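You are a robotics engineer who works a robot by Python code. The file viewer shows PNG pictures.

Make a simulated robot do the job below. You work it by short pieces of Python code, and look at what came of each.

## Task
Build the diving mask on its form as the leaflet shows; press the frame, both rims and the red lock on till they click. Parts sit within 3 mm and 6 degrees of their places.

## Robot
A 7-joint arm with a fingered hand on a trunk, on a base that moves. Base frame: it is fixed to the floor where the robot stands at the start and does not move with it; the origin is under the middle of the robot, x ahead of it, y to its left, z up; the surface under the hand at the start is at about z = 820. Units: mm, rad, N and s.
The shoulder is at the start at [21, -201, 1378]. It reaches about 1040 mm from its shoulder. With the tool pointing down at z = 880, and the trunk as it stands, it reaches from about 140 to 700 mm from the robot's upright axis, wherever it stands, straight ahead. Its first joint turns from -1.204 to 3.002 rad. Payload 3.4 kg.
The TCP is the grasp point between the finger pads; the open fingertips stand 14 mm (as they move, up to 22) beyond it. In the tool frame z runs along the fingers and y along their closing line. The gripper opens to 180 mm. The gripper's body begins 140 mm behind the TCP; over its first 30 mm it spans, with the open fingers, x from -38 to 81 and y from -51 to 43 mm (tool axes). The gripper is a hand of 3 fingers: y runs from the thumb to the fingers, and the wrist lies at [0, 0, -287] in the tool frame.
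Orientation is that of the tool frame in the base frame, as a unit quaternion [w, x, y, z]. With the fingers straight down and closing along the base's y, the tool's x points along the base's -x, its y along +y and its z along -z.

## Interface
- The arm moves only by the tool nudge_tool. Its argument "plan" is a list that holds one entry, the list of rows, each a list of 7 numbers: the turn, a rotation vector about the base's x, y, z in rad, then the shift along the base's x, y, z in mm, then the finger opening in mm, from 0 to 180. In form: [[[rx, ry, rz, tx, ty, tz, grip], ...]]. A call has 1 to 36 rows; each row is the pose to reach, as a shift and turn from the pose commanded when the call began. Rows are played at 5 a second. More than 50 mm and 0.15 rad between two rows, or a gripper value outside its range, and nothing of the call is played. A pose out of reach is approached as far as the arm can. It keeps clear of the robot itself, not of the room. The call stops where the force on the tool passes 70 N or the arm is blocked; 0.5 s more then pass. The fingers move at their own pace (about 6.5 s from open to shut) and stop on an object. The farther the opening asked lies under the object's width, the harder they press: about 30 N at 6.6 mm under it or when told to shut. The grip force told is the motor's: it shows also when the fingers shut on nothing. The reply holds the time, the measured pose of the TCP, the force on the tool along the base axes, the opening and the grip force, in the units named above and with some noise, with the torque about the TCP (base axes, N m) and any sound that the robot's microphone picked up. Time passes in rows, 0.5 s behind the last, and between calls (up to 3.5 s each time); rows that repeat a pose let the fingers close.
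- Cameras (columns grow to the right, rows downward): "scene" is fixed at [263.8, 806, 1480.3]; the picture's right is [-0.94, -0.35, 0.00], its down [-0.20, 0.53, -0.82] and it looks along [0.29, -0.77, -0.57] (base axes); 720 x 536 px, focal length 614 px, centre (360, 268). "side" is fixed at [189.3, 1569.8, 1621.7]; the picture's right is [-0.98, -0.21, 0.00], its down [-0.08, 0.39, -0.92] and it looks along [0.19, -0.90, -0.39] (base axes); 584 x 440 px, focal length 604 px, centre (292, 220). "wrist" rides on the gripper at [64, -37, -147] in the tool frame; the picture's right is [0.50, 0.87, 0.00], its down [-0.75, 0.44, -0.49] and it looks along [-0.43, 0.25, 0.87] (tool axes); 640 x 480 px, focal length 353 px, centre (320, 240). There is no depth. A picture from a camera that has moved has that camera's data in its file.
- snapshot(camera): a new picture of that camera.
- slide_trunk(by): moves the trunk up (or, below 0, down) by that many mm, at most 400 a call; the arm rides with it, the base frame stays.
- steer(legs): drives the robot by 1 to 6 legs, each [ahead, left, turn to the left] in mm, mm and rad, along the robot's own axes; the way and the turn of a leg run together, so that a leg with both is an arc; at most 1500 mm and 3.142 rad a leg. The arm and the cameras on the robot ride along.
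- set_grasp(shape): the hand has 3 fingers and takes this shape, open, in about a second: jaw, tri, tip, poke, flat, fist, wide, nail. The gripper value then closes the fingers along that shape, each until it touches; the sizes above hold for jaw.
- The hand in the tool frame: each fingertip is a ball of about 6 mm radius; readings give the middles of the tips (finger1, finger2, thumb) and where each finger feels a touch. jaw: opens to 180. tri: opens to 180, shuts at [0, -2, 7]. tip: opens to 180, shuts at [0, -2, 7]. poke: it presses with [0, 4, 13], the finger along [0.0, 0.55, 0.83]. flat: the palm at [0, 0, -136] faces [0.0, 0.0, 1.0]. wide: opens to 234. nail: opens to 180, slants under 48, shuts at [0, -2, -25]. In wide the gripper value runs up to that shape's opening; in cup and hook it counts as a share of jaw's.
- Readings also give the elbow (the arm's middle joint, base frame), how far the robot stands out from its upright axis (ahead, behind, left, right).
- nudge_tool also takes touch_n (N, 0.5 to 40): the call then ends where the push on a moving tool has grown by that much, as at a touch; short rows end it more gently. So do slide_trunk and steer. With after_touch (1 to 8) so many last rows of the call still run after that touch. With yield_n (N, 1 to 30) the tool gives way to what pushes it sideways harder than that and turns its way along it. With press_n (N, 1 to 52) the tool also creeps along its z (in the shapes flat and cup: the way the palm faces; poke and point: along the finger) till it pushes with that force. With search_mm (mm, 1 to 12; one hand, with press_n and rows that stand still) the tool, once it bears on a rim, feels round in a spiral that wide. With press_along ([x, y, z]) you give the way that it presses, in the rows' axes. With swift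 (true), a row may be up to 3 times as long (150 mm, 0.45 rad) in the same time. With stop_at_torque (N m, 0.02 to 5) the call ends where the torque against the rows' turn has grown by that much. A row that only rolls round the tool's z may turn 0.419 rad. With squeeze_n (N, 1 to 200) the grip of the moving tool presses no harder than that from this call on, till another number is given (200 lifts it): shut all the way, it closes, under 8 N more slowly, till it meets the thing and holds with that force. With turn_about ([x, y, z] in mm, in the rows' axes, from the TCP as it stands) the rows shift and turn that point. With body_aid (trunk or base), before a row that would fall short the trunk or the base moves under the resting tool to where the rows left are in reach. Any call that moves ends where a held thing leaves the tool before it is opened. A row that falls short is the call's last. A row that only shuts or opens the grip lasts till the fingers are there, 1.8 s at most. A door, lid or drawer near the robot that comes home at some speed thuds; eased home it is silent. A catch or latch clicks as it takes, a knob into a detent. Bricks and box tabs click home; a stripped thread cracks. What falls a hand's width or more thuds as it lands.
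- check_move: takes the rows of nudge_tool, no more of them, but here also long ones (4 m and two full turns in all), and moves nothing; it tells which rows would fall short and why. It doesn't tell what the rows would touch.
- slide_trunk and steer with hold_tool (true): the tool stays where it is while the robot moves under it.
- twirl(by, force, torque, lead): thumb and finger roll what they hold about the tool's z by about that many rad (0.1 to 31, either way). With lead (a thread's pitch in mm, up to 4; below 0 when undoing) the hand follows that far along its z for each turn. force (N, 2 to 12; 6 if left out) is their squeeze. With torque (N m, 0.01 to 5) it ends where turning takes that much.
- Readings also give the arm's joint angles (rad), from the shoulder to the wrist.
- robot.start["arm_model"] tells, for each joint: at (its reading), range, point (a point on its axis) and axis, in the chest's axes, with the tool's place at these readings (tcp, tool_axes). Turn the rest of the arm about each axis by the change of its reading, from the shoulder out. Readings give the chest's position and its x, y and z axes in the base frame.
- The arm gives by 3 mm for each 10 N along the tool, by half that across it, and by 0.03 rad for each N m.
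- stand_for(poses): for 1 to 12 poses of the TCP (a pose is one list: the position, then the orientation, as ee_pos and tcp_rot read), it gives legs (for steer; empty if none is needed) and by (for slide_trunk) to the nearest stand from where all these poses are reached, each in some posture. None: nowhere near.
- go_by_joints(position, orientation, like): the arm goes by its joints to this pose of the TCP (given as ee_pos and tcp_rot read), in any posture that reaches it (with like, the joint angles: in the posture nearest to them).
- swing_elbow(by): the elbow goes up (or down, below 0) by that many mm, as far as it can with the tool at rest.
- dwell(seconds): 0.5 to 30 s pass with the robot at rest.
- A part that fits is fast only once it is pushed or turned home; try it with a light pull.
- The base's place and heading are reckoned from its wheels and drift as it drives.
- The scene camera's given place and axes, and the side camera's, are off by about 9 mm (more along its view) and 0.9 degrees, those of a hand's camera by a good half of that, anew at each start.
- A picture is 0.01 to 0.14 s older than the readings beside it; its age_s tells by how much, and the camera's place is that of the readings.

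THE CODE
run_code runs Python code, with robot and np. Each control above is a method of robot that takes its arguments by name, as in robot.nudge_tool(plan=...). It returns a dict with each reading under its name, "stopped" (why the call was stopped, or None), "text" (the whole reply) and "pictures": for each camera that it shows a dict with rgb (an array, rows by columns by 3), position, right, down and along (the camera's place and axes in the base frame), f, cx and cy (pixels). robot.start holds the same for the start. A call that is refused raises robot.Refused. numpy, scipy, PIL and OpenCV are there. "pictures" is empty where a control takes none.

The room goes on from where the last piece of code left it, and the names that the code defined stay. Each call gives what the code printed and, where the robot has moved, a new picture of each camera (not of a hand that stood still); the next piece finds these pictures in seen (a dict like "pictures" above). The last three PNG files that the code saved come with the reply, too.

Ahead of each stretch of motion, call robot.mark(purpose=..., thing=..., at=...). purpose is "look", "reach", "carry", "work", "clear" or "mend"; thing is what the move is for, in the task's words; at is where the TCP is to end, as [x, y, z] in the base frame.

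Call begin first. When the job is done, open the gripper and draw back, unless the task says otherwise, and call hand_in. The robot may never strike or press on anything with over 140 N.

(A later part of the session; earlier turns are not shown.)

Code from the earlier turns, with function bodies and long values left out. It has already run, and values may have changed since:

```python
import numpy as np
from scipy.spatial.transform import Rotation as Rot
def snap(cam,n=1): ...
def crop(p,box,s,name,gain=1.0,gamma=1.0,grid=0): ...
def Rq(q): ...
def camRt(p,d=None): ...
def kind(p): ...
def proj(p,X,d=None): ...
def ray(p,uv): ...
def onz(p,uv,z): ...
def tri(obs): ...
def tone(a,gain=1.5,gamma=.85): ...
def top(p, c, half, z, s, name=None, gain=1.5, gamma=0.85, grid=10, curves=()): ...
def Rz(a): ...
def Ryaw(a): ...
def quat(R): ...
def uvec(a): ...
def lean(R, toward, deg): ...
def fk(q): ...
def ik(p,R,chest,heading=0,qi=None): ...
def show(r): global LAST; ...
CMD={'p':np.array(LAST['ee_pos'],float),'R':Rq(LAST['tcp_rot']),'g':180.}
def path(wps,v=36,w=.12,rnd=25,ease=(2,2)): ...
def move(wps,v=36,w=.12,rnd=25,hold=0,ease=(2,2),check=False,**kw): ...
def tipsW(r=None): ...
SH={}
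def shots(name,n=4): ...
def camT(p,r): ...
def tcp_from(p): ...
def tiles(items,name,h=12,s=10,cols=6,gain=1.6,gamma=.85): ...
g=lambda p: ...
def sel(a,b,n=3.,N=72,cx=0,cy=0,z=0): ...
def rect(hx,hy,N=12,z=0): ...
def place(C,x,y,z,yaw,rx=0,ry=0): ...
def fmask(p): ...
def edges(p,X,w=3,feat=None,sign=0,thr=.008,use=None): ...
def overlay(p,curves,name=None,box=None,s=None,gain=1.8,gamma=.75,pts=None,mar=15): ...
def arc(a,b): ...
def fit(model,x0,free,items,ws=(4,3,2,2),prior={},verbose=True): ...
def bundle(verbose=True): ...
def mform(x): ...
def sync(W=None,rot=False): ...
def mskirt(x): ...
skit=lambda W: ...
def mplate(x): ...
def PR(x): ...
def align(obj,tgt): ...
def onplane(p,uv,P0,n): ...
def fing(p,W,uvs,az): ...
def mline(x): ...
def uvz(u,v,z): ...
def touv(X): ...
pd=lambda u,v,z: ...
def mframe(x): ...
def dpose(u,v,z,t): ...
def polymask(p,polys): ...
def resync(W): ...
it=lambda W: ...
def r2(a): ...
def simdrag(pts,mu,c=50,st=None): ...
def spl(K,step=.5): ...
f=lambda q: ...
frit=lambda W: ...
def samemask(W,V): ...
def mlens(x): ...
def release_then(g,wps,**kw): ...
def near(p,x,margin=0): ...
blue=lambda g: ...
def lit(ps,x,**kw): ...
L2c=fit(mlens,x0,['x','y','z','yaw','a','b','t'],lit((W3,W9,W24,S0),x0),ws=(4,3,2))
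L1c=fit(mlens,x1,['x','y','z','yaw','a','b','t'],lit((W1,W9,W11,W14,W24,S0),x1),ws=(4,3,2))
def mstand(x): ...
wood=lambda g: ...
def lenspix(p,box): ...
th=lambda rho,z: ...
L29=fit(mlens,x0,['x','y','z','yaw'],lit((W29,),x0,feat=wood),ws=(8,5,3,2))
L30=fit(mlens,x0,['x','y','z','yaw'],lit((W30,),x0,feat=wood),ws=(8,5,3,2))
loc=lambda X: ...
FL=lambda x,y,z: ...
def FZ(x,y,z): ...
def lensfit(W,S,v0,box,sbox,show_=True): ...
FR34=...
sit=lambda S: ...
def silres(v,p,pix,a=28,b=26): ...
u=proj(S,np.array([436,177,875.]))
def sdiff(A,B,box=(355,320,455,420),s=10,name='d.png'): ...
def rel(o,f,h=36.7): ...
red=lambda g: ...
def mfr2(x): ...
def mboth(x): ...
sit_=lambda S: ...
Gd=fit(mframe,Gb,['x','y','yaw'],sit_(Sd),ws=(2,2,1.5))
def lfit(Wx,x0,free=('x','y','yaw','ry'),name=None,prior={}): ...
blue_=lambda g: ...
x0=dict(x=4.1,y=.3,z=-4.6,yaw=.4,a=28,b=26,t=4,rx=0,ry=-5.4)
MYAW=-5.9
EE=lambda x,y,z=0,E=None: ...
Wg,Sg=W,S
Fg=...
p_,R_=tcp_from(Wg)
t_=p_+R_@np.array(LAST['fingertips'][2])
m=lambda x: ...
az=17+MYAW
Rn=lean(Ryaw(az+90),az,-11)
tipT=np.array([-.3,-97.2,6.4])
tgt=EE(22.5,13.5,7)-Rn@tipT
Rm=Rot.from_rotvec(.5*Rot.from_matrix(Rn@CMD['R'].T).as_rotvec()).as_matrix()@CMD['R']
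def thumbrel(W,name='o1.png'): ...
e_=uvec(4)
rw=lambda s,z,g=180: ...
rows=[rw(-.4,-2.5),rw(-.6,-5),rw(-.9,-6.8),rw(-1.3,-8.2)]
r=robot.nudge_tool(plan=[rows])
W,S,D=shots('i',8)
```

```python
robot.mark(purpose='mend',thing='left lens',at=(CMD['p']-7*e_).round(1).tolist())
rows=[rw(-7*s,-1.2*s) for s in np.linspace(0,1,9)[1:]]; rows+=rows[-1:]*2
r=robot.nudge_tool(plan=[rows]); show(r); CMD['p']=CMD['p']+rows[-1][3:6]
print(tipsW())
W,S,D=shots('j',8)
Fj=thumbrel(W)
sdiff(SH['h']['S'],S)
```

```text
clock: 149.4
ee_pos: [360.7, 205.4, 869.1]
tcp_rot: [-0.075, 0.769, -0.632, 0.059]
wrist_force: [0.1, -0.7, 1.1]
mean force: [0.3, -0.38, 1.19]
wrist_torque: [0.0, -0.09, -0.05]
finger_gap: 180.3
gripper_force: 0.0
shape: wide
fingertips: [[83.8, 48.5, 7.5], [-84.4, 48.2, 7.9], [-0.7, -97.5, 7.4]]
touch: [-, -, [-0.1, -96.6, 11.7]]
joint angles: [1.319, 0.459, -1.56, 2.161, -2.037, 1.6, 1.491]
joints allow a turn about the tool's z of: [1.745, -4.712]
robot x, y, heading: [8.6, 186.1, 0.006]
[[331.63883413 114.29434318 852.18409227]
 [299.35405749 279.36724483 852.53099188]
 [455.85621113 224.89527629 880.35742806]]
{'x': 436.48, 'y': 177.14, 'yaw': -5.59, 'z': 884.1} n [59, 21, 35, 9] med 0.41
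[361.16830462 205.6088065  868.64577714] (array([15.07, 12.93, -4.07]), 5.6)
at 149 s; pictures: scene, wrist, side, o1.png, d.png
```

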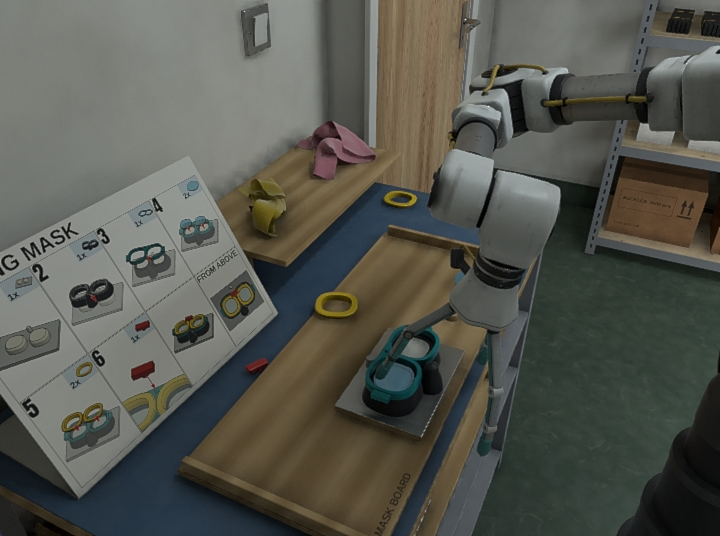

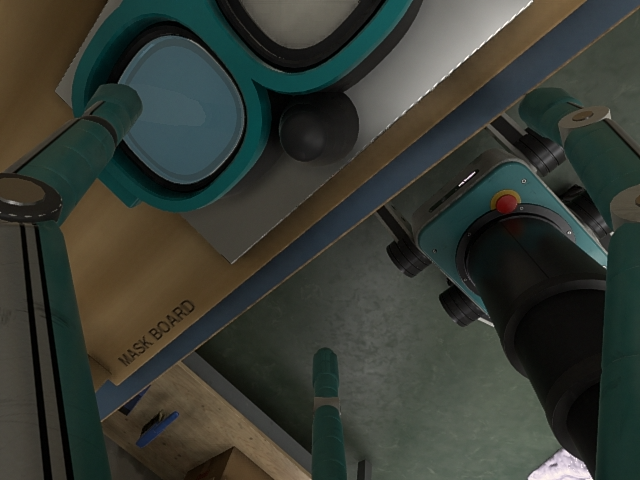

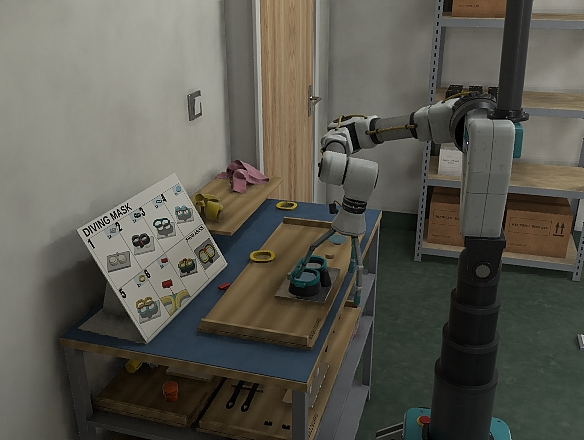

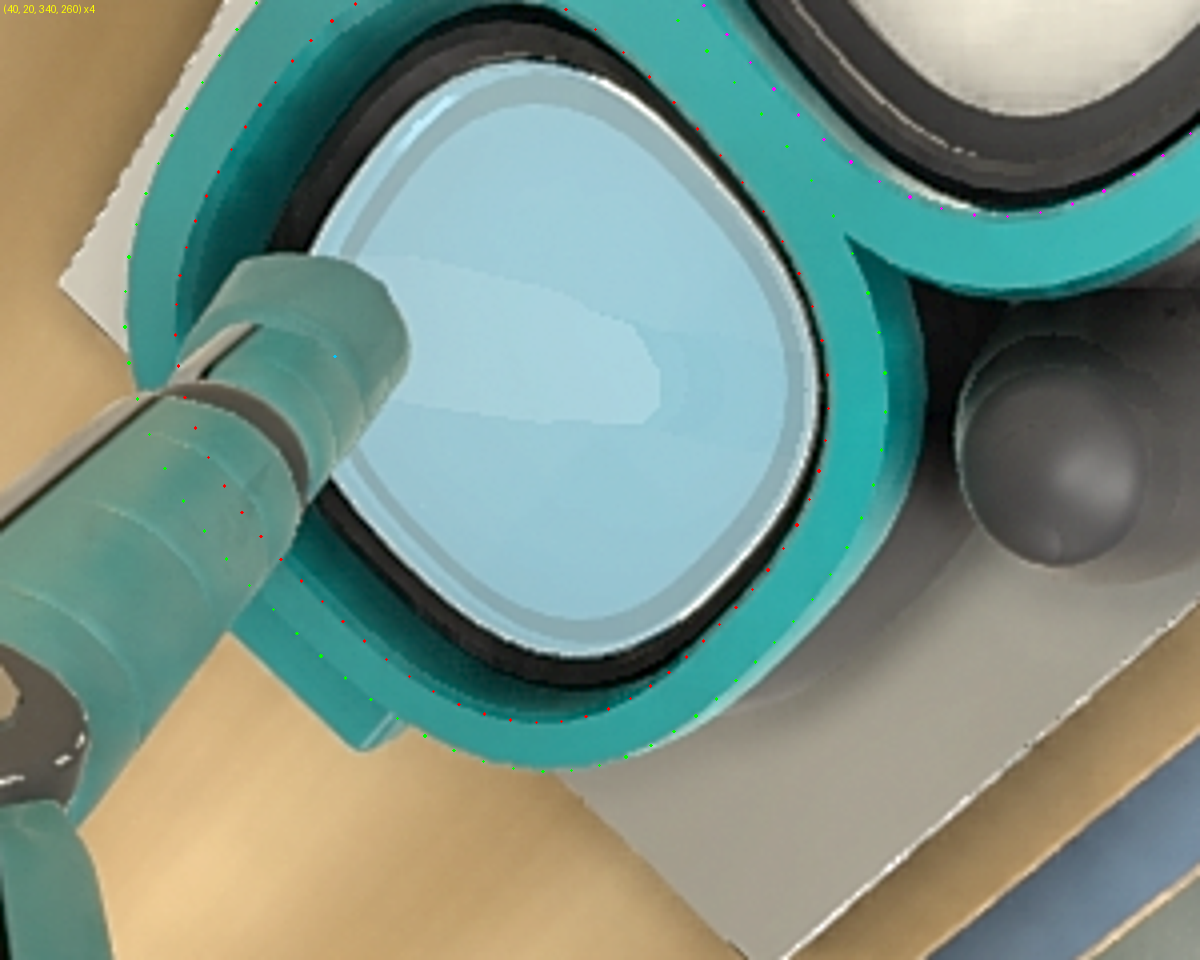

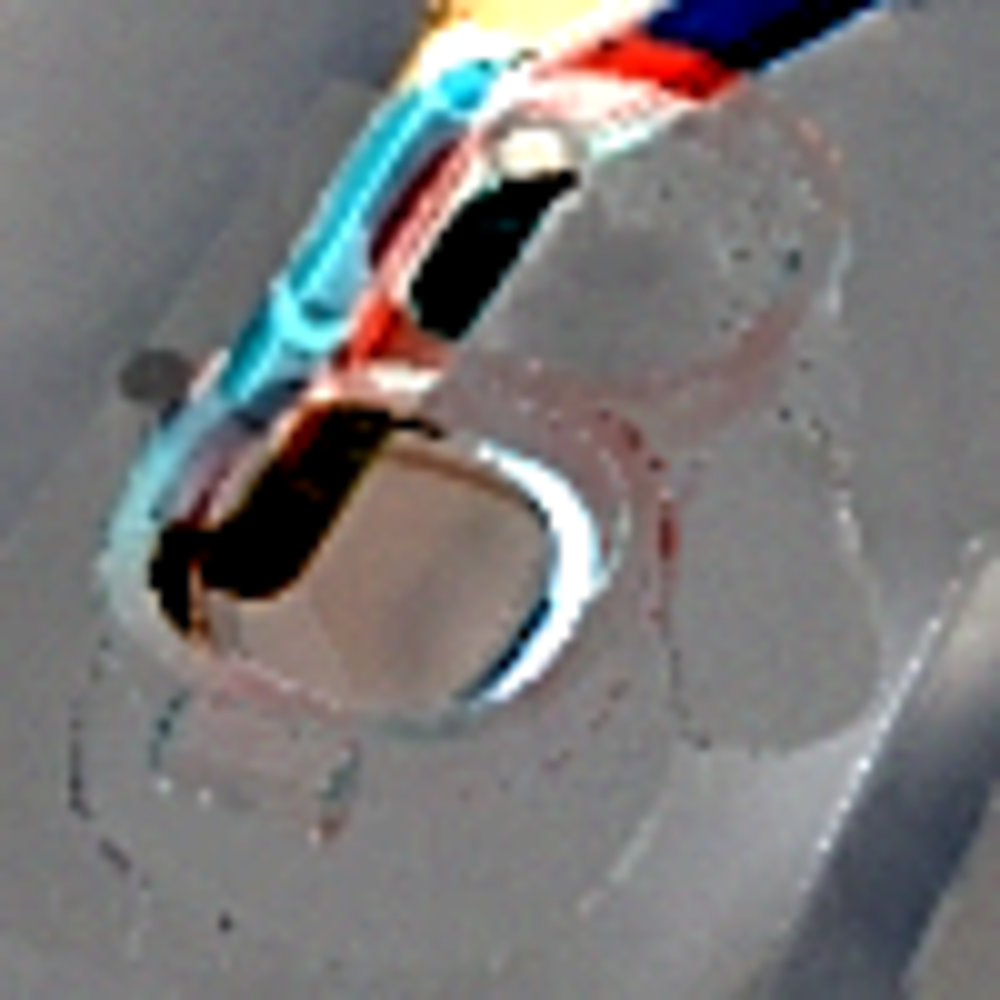

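```python
print(L1c, L29, L30, SH.keys())
R=Ryaw(90)
tgt=np.array([394.0,-97.8,872])
robot.mark(purpose='reach',thing='second lens',at=[394,-97.8,854])
CMD['p']=(CMD['p']+tcp_from(W)[0]+np.array(LAST['ee_pos']))/3
wps=[(CMD['p']+[1,0,26],lean(Ryaw(101),11,-6),150),(np.array([372,165,925.]),Ryaw(98),64),(np.array([394,-97.8,915.]),R,64),(tgt,R,64)]
move(wps,v=25,w=.08,rnd=30)
W,S,D=shots('k',8)
crop(W,(0,0,640,480),2,'w.png',1.5,.8)
```

```text
{'x': 395.4661276565389, 'y': -97.84438443668571, 'z': 844.4766102279623, 'yaw': 1.5769650815539644, 'a': 28.12430638012003, 'b': 26.065569924982185, 't': -0.04493107305805253, 'n': 2.6} {'x': 412.9409583895713, 'y': -3.1553197879002406, 'z': 846.1945815384574, 'yaw': -14.780760832428856, 'a': 28, 'b': 26, 't': 4} {'x': 412.9311707789521, 'y': -3.6409953079688253, 'z': 847.3585146469765, 'yaw': -14.50095093652147, 'a': 28, 'b': 26, 't': 4, 'rx': 0, 'ry': 0} dict_keys(['pass', 'overskirt', 'skirtgrip', 'skirtover', 'skirtdown', 'skirtfree', 'preDrag', 'dip', 'dragged', 'prePinch', 'atwall', 'dip2', 'drag2', 'drag3', 'overframe', 'frametouch', 'framegrip', 'frameover', 'framedown', 'framepull', 'framehome', 'overlens2', 'lens2grip', 'mend1', 'mend2', 'mend3', 'mend4', 'lens2grip2', 'lens2over', 'lenstouch', 'lensdrag', 'lenspush', 'lenspress', 'lensfree', 'lenslow', 'lensrel', 'lenspress2', 'lenspress3', 'lensdrag2', 'a', 'b', 'c', 'd', 'e', 'f', 'g', 'h', 'i', 'j'])
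clock: 153.4
ee_pos: [394.0, -98.5, 872.5]
tcp_rot: [-0.001, 0.709, -0.705, -0.003]
wrist_force: [-0.7, -0.1, 0.0]
wrist_torque: [0.01, 0.01, -0.03]
finger_gap: 64.8
gripper_force: 0.1
shape: wide
fingertips: [[32.3, 18.8, 7.1], [-33.1, 18.5, 7.2], [-0.1, -38.5, 6.8]]
joint angles: [1.276, 1.279, -1.464, 2.072, -1.751, 1.436, 0.794]
joints allow a turn about the tool's z of: [2.094, -3.665]
robot x, y, heading: [8.5, 186.2, 0.006]
err [ 0.  -0.7  0.5] [0.32 0.16 0.32]
at 153 s; pictures: scene, wrist, side, w.png
```

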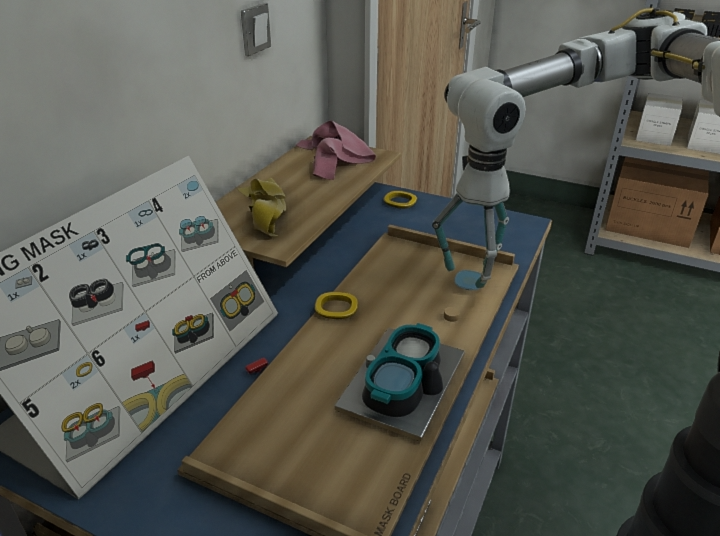

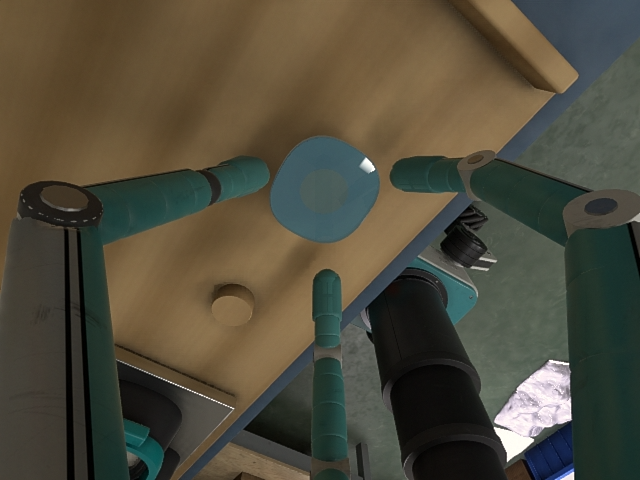

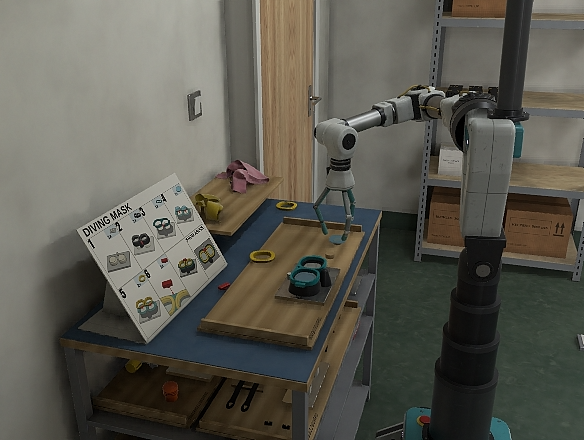

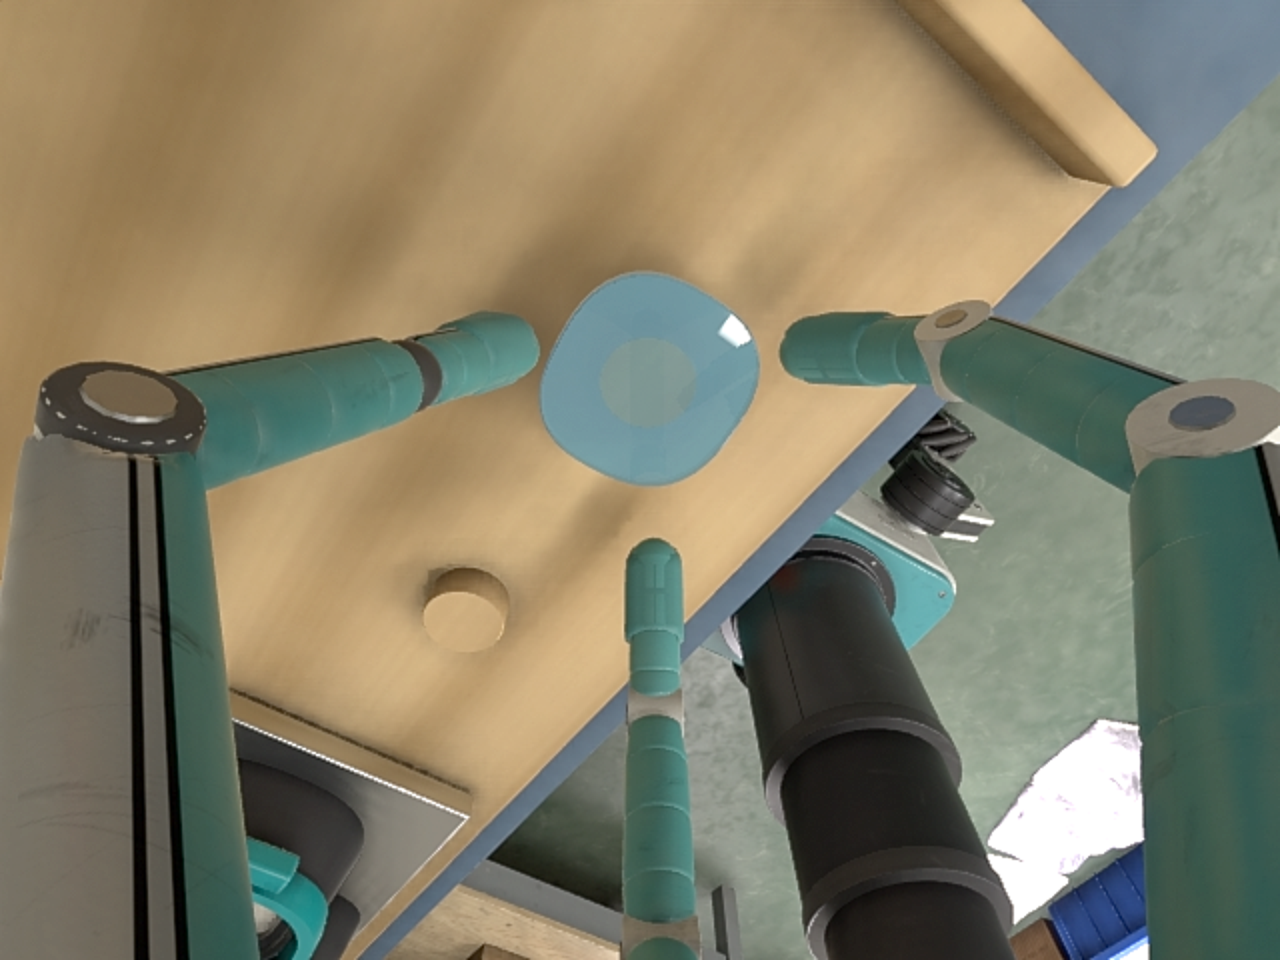

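```python
def intool(W,o):
    p_,R_=tcp_from(W); p,R=PR(o); M=R_.T@R; return (R_.T@(p-p_)).round(2), 'yaw',np.degrees(np.arctan2(M[1,0],M[0,0])).round(1),'n',np.degrees(M[:2,2]).round(1)
Wk=W
Lk=dict(x=395.5,y=-97.8,z=848,yaw=0,a=28,b=26,t=4)
Lk=fit(mlens,Lk,['x','y','yaw'],lit((Wk,),Lk,feat=wood)); print(intool(Wk,Lk))
Lk2=fit(mlens,Lk,['x','y','yaw','z'],lit((Wk,),Lk,feat=wood)); print(intool(Wk,Lk2),tcp_from(Wk)[0])
for k,o in(('overlens2',L2c),('mend4',L29),('lens2grip2',L30)):
    Wx=SH[k]['W']; o=dict(o,a=28,b=26,t=4,z=847.5)
    o=fit(mlens,o,['x','y','yaw','z'],lit((Wx,),o,feat=wood)); print(k,intool(Wx,o),tcp_from(Wx)[0],SH[k]['r']['ee_pos'],SH[k]['r']['fingertips'],SH[k]['r'].get('touch'))
for k in('lens2grip','lens2over'): print(k,tcp_from(SH[k]['W'])[0],SH[k]['r']['ee_pos'],SH[k]['r']['fingertips'],SH[k]['r'].get('touch'))
C=mlens(Lk2); overlay(Wk,[C['t'],C['b']],'o1.png')
crop(SH['lens2grip2']['W'],(200,120,450,320),5,'w.png',1.6,.8)
```

```text
{'x': 397.3, 'y': -100.53, 'yaw': -0.88} n [42, 28] med 0.24
(array([ 3.02, -3.69, 24.3 ]), 'yaw', np.float64(-88.9), 'n', array([-0.3,  0.1]))
{'x': 397.1, 'y': -100.24, 'yaw': -0.54, 'z': 847.19} n [42, 28] med 0.23
(array([ 2.73, -3.5 , 25.11]), 'yaw', np.float64(-89.2), 'n', array([-0.3,  0.1])) [393.64344682 -97.66168297 872.32021879]
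{'x': 406.07, 'y': -1.51, 'yaw': -12.6, 'z': 848.79} n [43, 29] med 0.2
overlens2 (array([ 0.53, -2.04, 23.62]), 'yaw', np.float64(-87.7), 'n', array([-0. , -0.3])) [404.01637367  -0.59639321 872.38991533] [404.2, 0.3, 870.2] [[37.1, 21.5, 6.6], [-38.0, 22.1, 6.3], [0.4, -44.3, 6.6]] None
{'x': 412.94, 'y': -3.15, 'yaw': -14.77, 'z': 846.19} n [43, 29] med 0.2
mend4 (array([ 0.28, -2.75, 17.02]), 'yaw', np.float64(-87.7), 'n', array([ 0.1, -0.1])) [410.28992682  -2.24740124 863.20488425] [410.6, -2.4, 864.1] [[34.9, 19.5, 6.7], [-33.4, 19.4, 7.5], [-0.6, -41.5, 7.5]] None
{'x': 412.93, 'y': -3.64, 'yaw': -14.5, 'z': 847.36} n [32, 18] med 0.13
lens2grip2 (array([ 0.07, -1.4 ,  7.73]), 'yaw', np.float64(-89.8), 'n', array([ 0. , -0.1])) [411.5832235   -3.22210653 855.08986119] [410.8, -3.6, 855.3] [[26.9, 16.9, 6.4], [-28.1, 17.0, 6.9], [-0.4, -32.2, 7.8]] [[22.8, 14.0, 8.2], [-24.2, 14.4, 8.1], [0.8, -27.0, 7.6]]
lens2grip [402.87553263   0.75621351 852.49248197] [404.3, 0.3, 852.4] [[15.0, 7.8, 5.8], [-14.9, 7.7, 5.8], [-0.1, -20.2, 6.6]] [None, [-11.9, 5.8, 7.2], [-0.3, -14.9, 9.0]]
lens2over [437.95639376 214.65933442 902.38021573] [439.5, 214.3, 900.9] [[25.1, 13.8, 7.0], [-24.7, 14.5, 7.0], [0.6, -28.2, 7.6]] None
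at 153 s; pictures: o1.png, w.png
```

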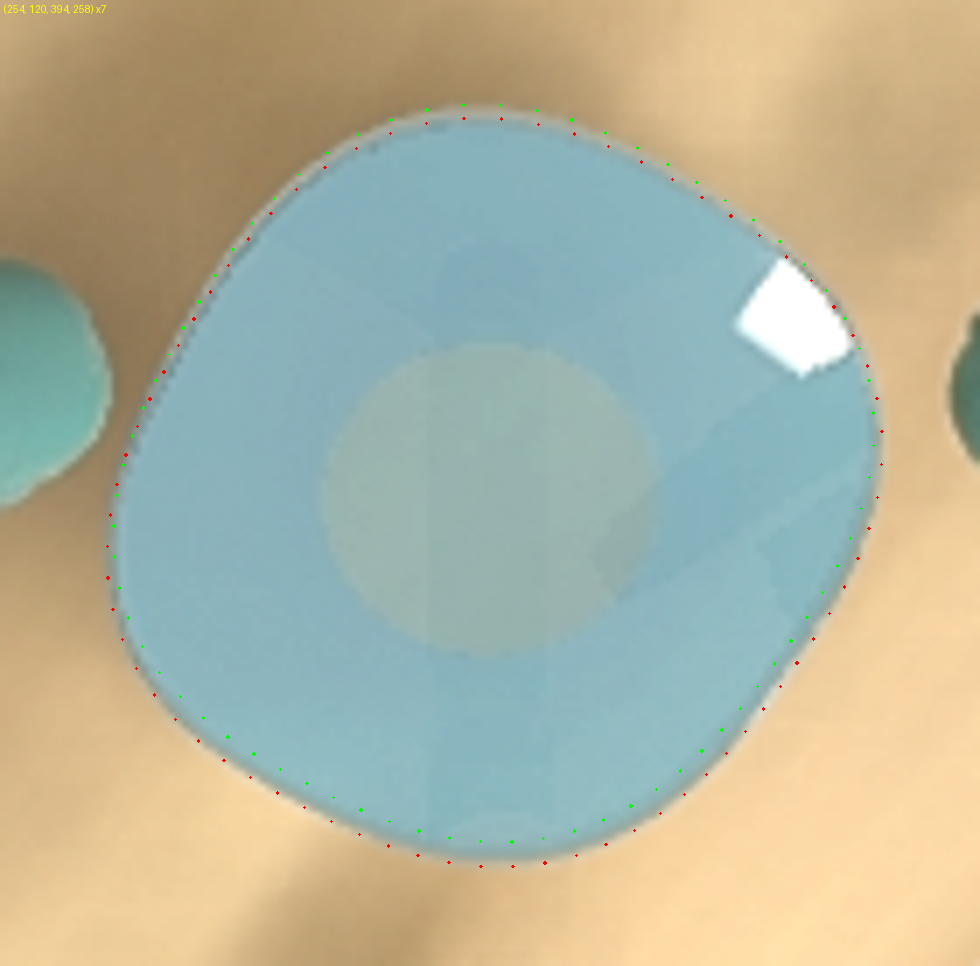

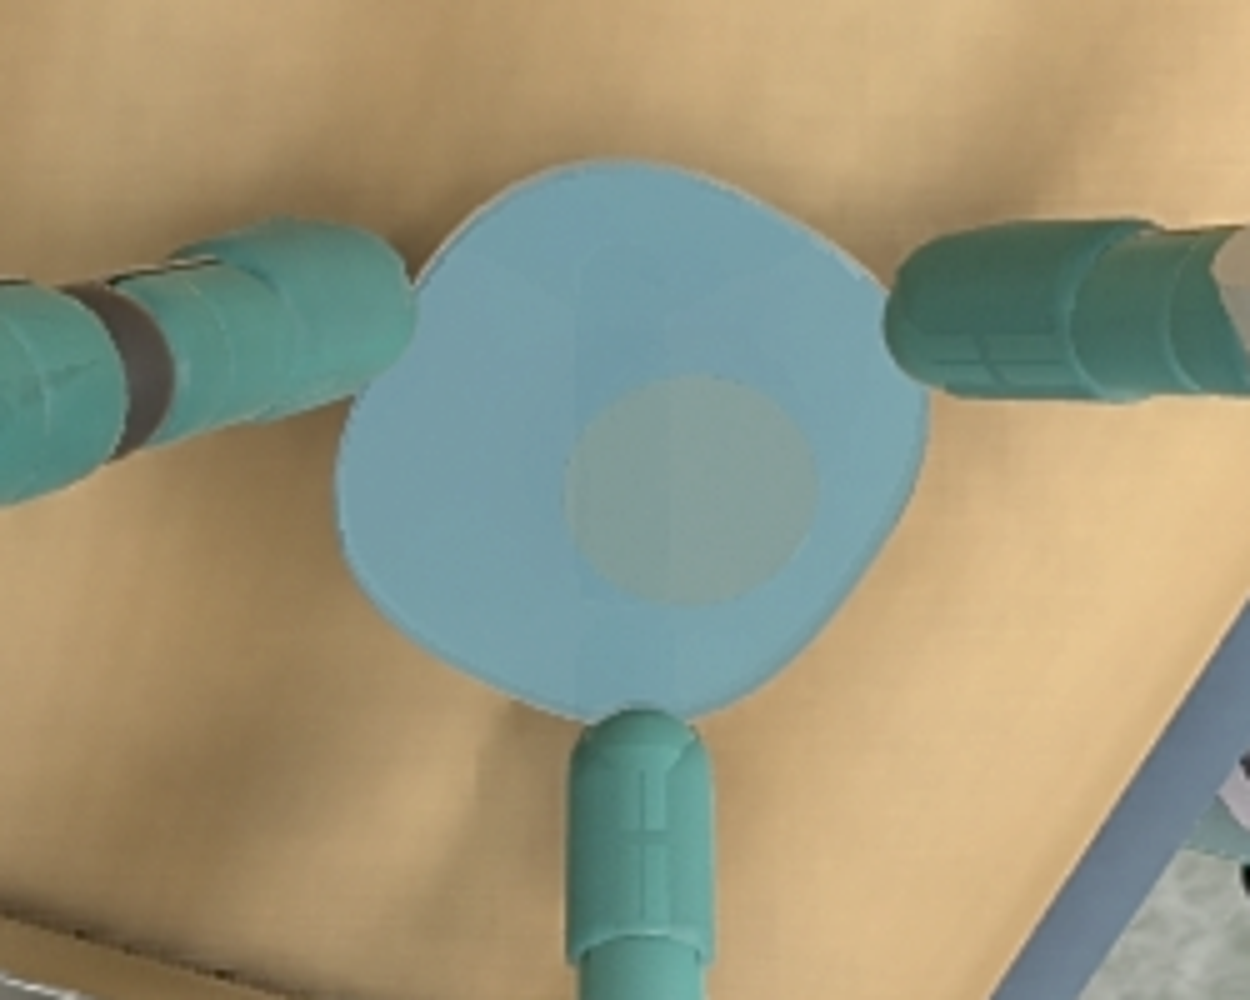

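```python
R=lean(Ryaw(89.1),0,0.7)
R=Rot.from_rotvec(np.radians([-.25,0,0])).as_matrix()@R
tgt=CMD['p']+[2.2,-2.8,-18.6]
robot.mark(purpose='reach',thing='second lens',at=tgt.round(1).tolist())
move([(tgt+[0,0,9],R,64),(tgt,R,59)],v=8,rnd=4,ease=(0,1))
W,S,D=shots('l',8); Wl=W
samemask(Wl,SH['lens2grip2']['W']) if False else None
Ll=fit(mlens,Lk2,['x','y','yaw','z'],lit((Wl,),Lk2,feat=wood)); print(intool(Wl,Ll),tcp_from(Wl)[0])
C=mlens(Ll); overlay(Wl,[C['t'],C['b']],'o1.png',box=(200,120,450,320),s=5)
```

```text
clock: 154.4
ee_pos: [396.9, -100.6, 854.0]
tcp_rot: [-0.003, -0.701, 0.713, 0.005]
wrist_force: [-0.1, 0.5, 0.0]
wrist_torque: [0.02, 0.01, 0.04]
finger_gap: 58.2
gripper_force: 0.1
shape: wide
fingertips: [[31.2, 18.3, 6.9], [-31.0, 18.6, 6.7], [-0.7, -35.8, 8.0]]
joint angles: [1.246, 1.264, -1.477, 2.039, -1.772, 1.414, 0.803]
joints allow a turn about the tool's z of: [2.094, -3.665]
robot x, y, heading: [8.6, 186.1, 0.006]
err [0.7 0.  0.6] [ 0.42 -0.05 -0.07]
{'x': 396.74, 'y': -99.95, 'yaw': -0.65, 'z': 846.81} n [35, 25] med 0.14
(array([ 0.58, -0.78,  6.58]), 'yaw', np.float64(-90.3), 'n', array([-0.1,  0.7])) [396.04873766 -99.36683269 853.40033176]
at 154 s; pictures: scene, wrist, side, o1.png
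```

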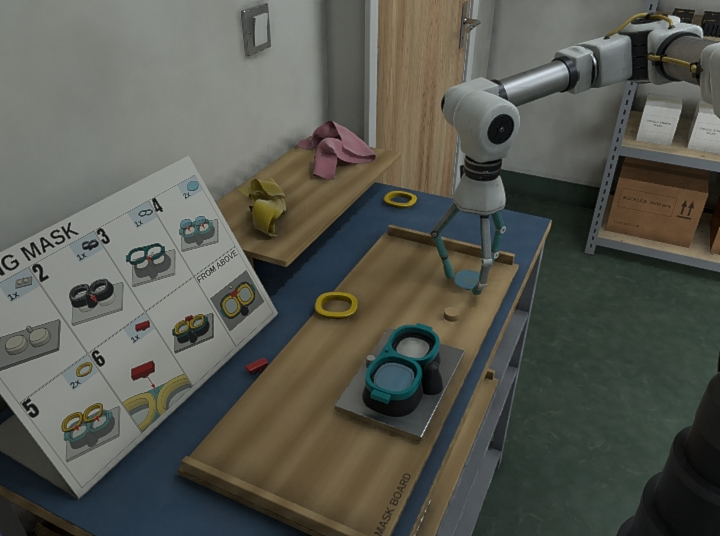

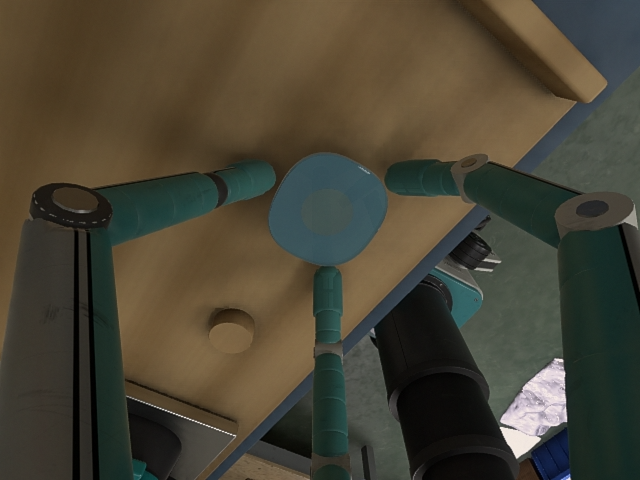

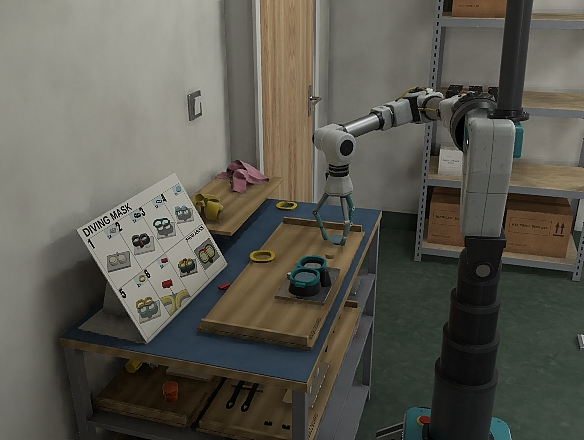

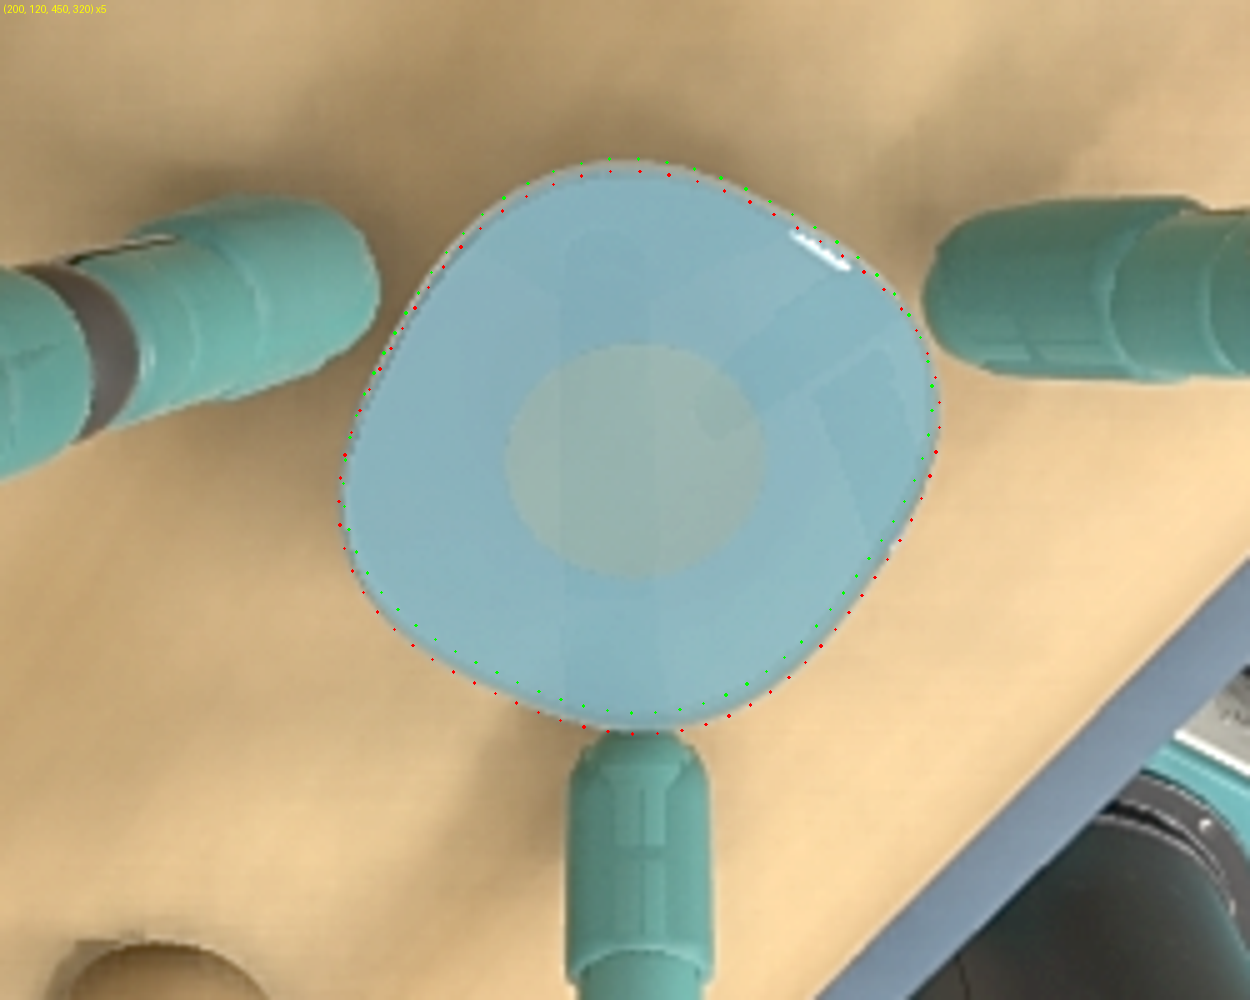

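```python
rows=[[0,0,0,-.4,-.4,-.4,59],[0,0,0,-.4,-.4,-.4,46]]
r=robot.nudge_tool(plan=[rows],squeeze_n=2.5); show(r); CMD['p']=CMD['p']+rows[-1][3:6]; CMD['g']=46
W,S,D=shots('m',8); Wm=W
Lm=fit(mlens,Ll,['x','y','yaw','z'],lit((Wm,),Ll,feat=wood)); print(intool(Wm,Lm),tcp_from(Wm)[0])
C=mlens(Lm); overlay(Wm,[C['t'],C['b']],'o1.png',box=(200,120,450,320),s=5)
Gm=fit(mframe,Gd,['x','y','yaw'],sit_(S),ws=(2,2,1.5))
```

```text
clock: 155.6
ee_pos: [396.4, -101.2, 853.5]
tcp_rot: [-0.003, -0.701, 0.713, 0.005]
wrist_force: [-0.1, 0.0, 1.1]
wrist_torque: [-0.02, -0.01, 0.01]
finger_gap: 51.4
gripper_force: 2.6
shape: wide
fingertips: [[28.4, 16.8, 7.4], [-28.3, 16.6, 7.4], [0.0, -32.4, 6.7]]
touch: [[25.0, 14.7, 7.6], [-24.0, 14.3, 8.1], [-1.0, -26.4, 6.6]]
joint angles: [1.246, 1.265, -1.477, 2.04, -1.773, 1.412, 0.803]
joints allow a turn about the tool's z of: [2.094, -3.665]
robot x, y, heading: [8.6, 186.1, 0.006]
{'x': 397.44, 'y': -102.47, 'yaw': -0.09, 'z': 846.81} n [32, 19] med 0.13
(array([ 1.6 , -0.89,  6.17]), 'yaw', np.float64(-90.9), 'n', array([-0.1,  0.7])) [ 396.65252649 -100.87262289  852.99679336]
{'x': 435.49, 'y': 179.59, 'yaw': -5.77} n [36, 19, 20, 15] med 0.28
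at 156 s; pictures: scene, wrist, side, o1.png
```

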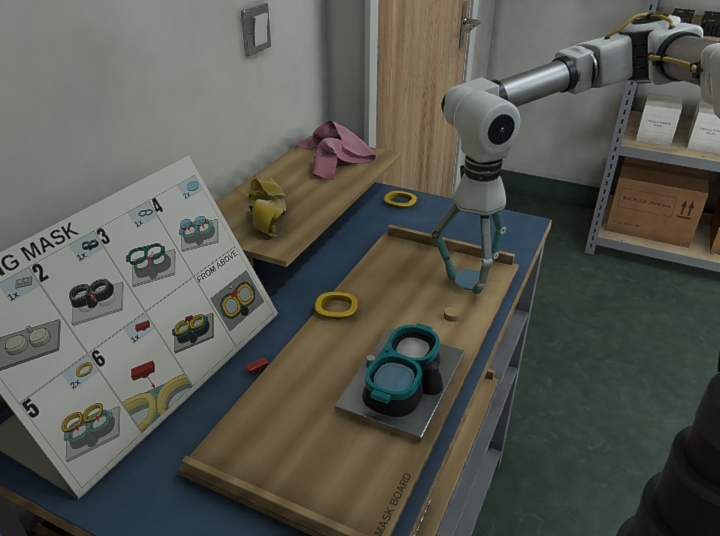

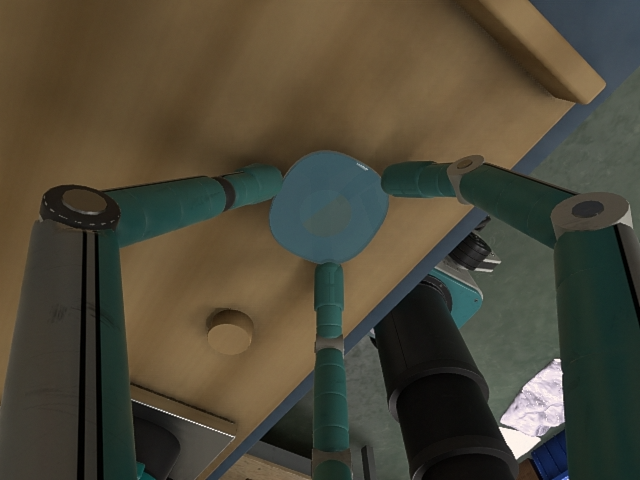

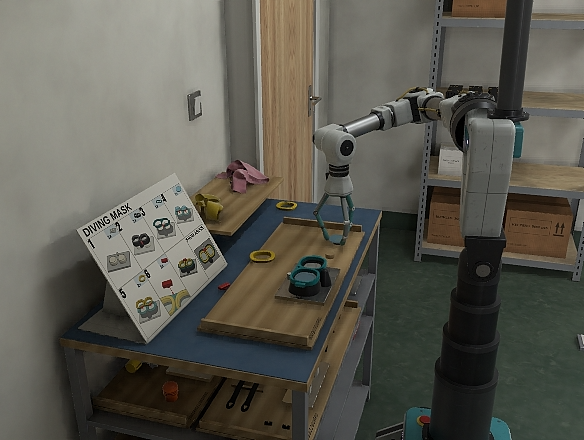

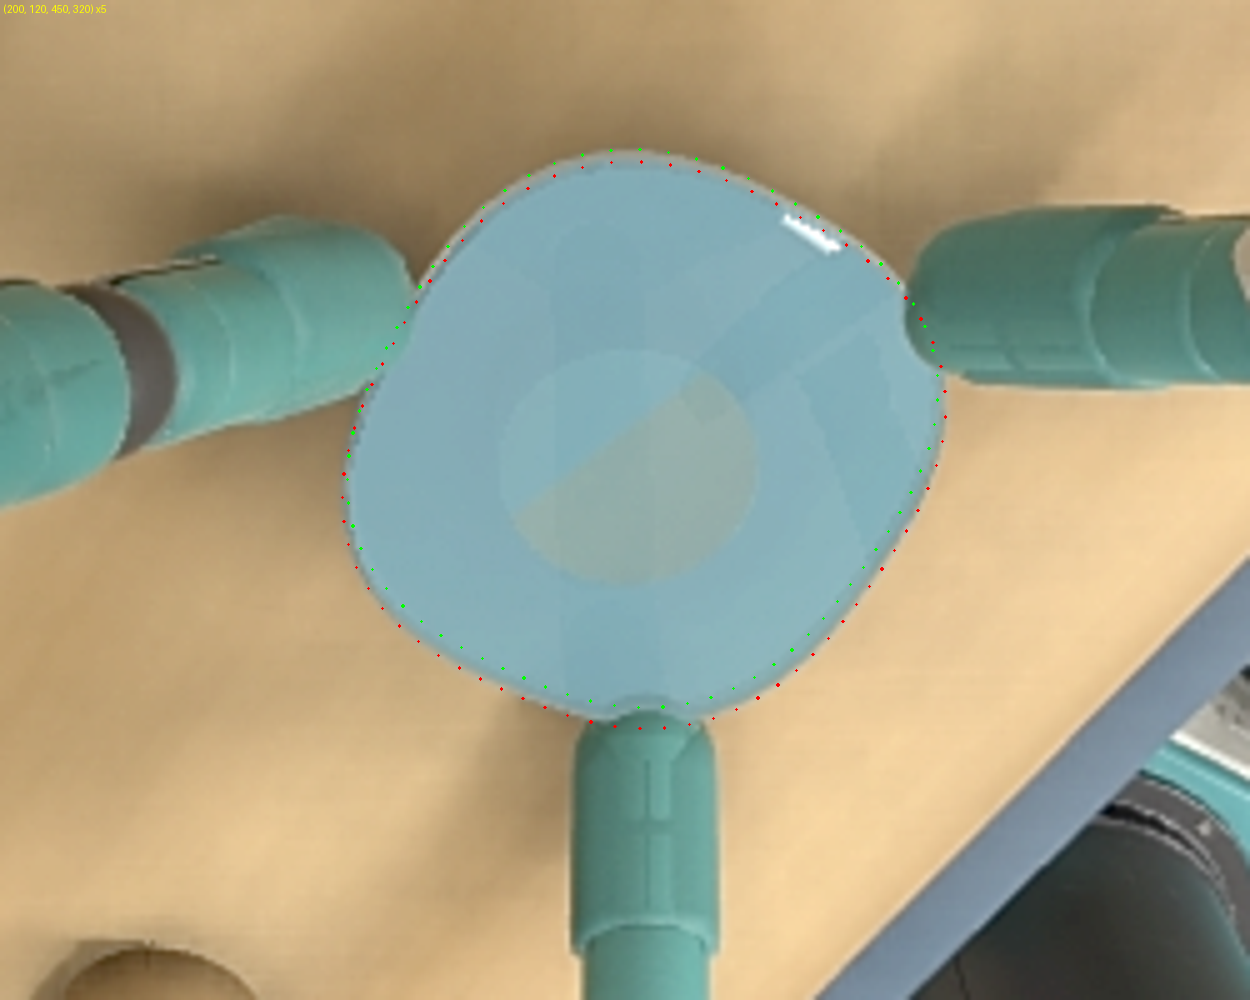

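```python
ER=np.array([433.2,140.8,883.5]); MYAW=-5.8
R=Rz(-5.5)@CMD['R']
tgt=ER-R@np.array([1.5,-.9,0]); tgt[2]=900.5
CMD['p']=np.array([396.2,-100.9,853.2])
robot.mark(purpose='carry',thing='second lens',at=tgt.round(1).tolist())
move([(CMD['p']+[0,0,32],None,46),(np.array([423,75,909.]),R,46),(tgt+[0,0,4],R,46),(tgt,R,46)],v=38,rnd=22,ease=(2,2))
W,S,D=shots('n',8); Wn=W
crop(W,(150,60,500,400),3.5,'w.png',1.8,.75)
```

```text
clock: 158.1
ee_pos: [431.5, 141.9, 899.4]
tcp_rot: [-0.006, -0.667, 0.745, 0.003]
wrist_force: [-0.1, 0.6, -1.0]
wrist_torque: [-0.01, 0.01, -0.04]
finger_gap: 52.4
gripper_force: 2.4
shape: wide
fingertips: [[28.4, 16.8, 7.4], [-27.4, 15.4, 7.6], [0.0, -32.4, 6.7]]
touch: [[24.3, 15.4, 7.0], [-23.5, 14.2, 7.7], [0.0, -27.0, 7.0]]
joint angles: [1.36, 0.606, -1.461, 1.897, -1.759, 1.618, 1.388]
joints allow a turn about the tool's z of: [1.571, -4.363]
robot x, y, heading: [8.6, 186.1, 0.006]
err [-1.  -0.5 -1.1] [-0.02  0.02  0.08]
at 158 s; pictures: scene, wrist, side, w.png
```

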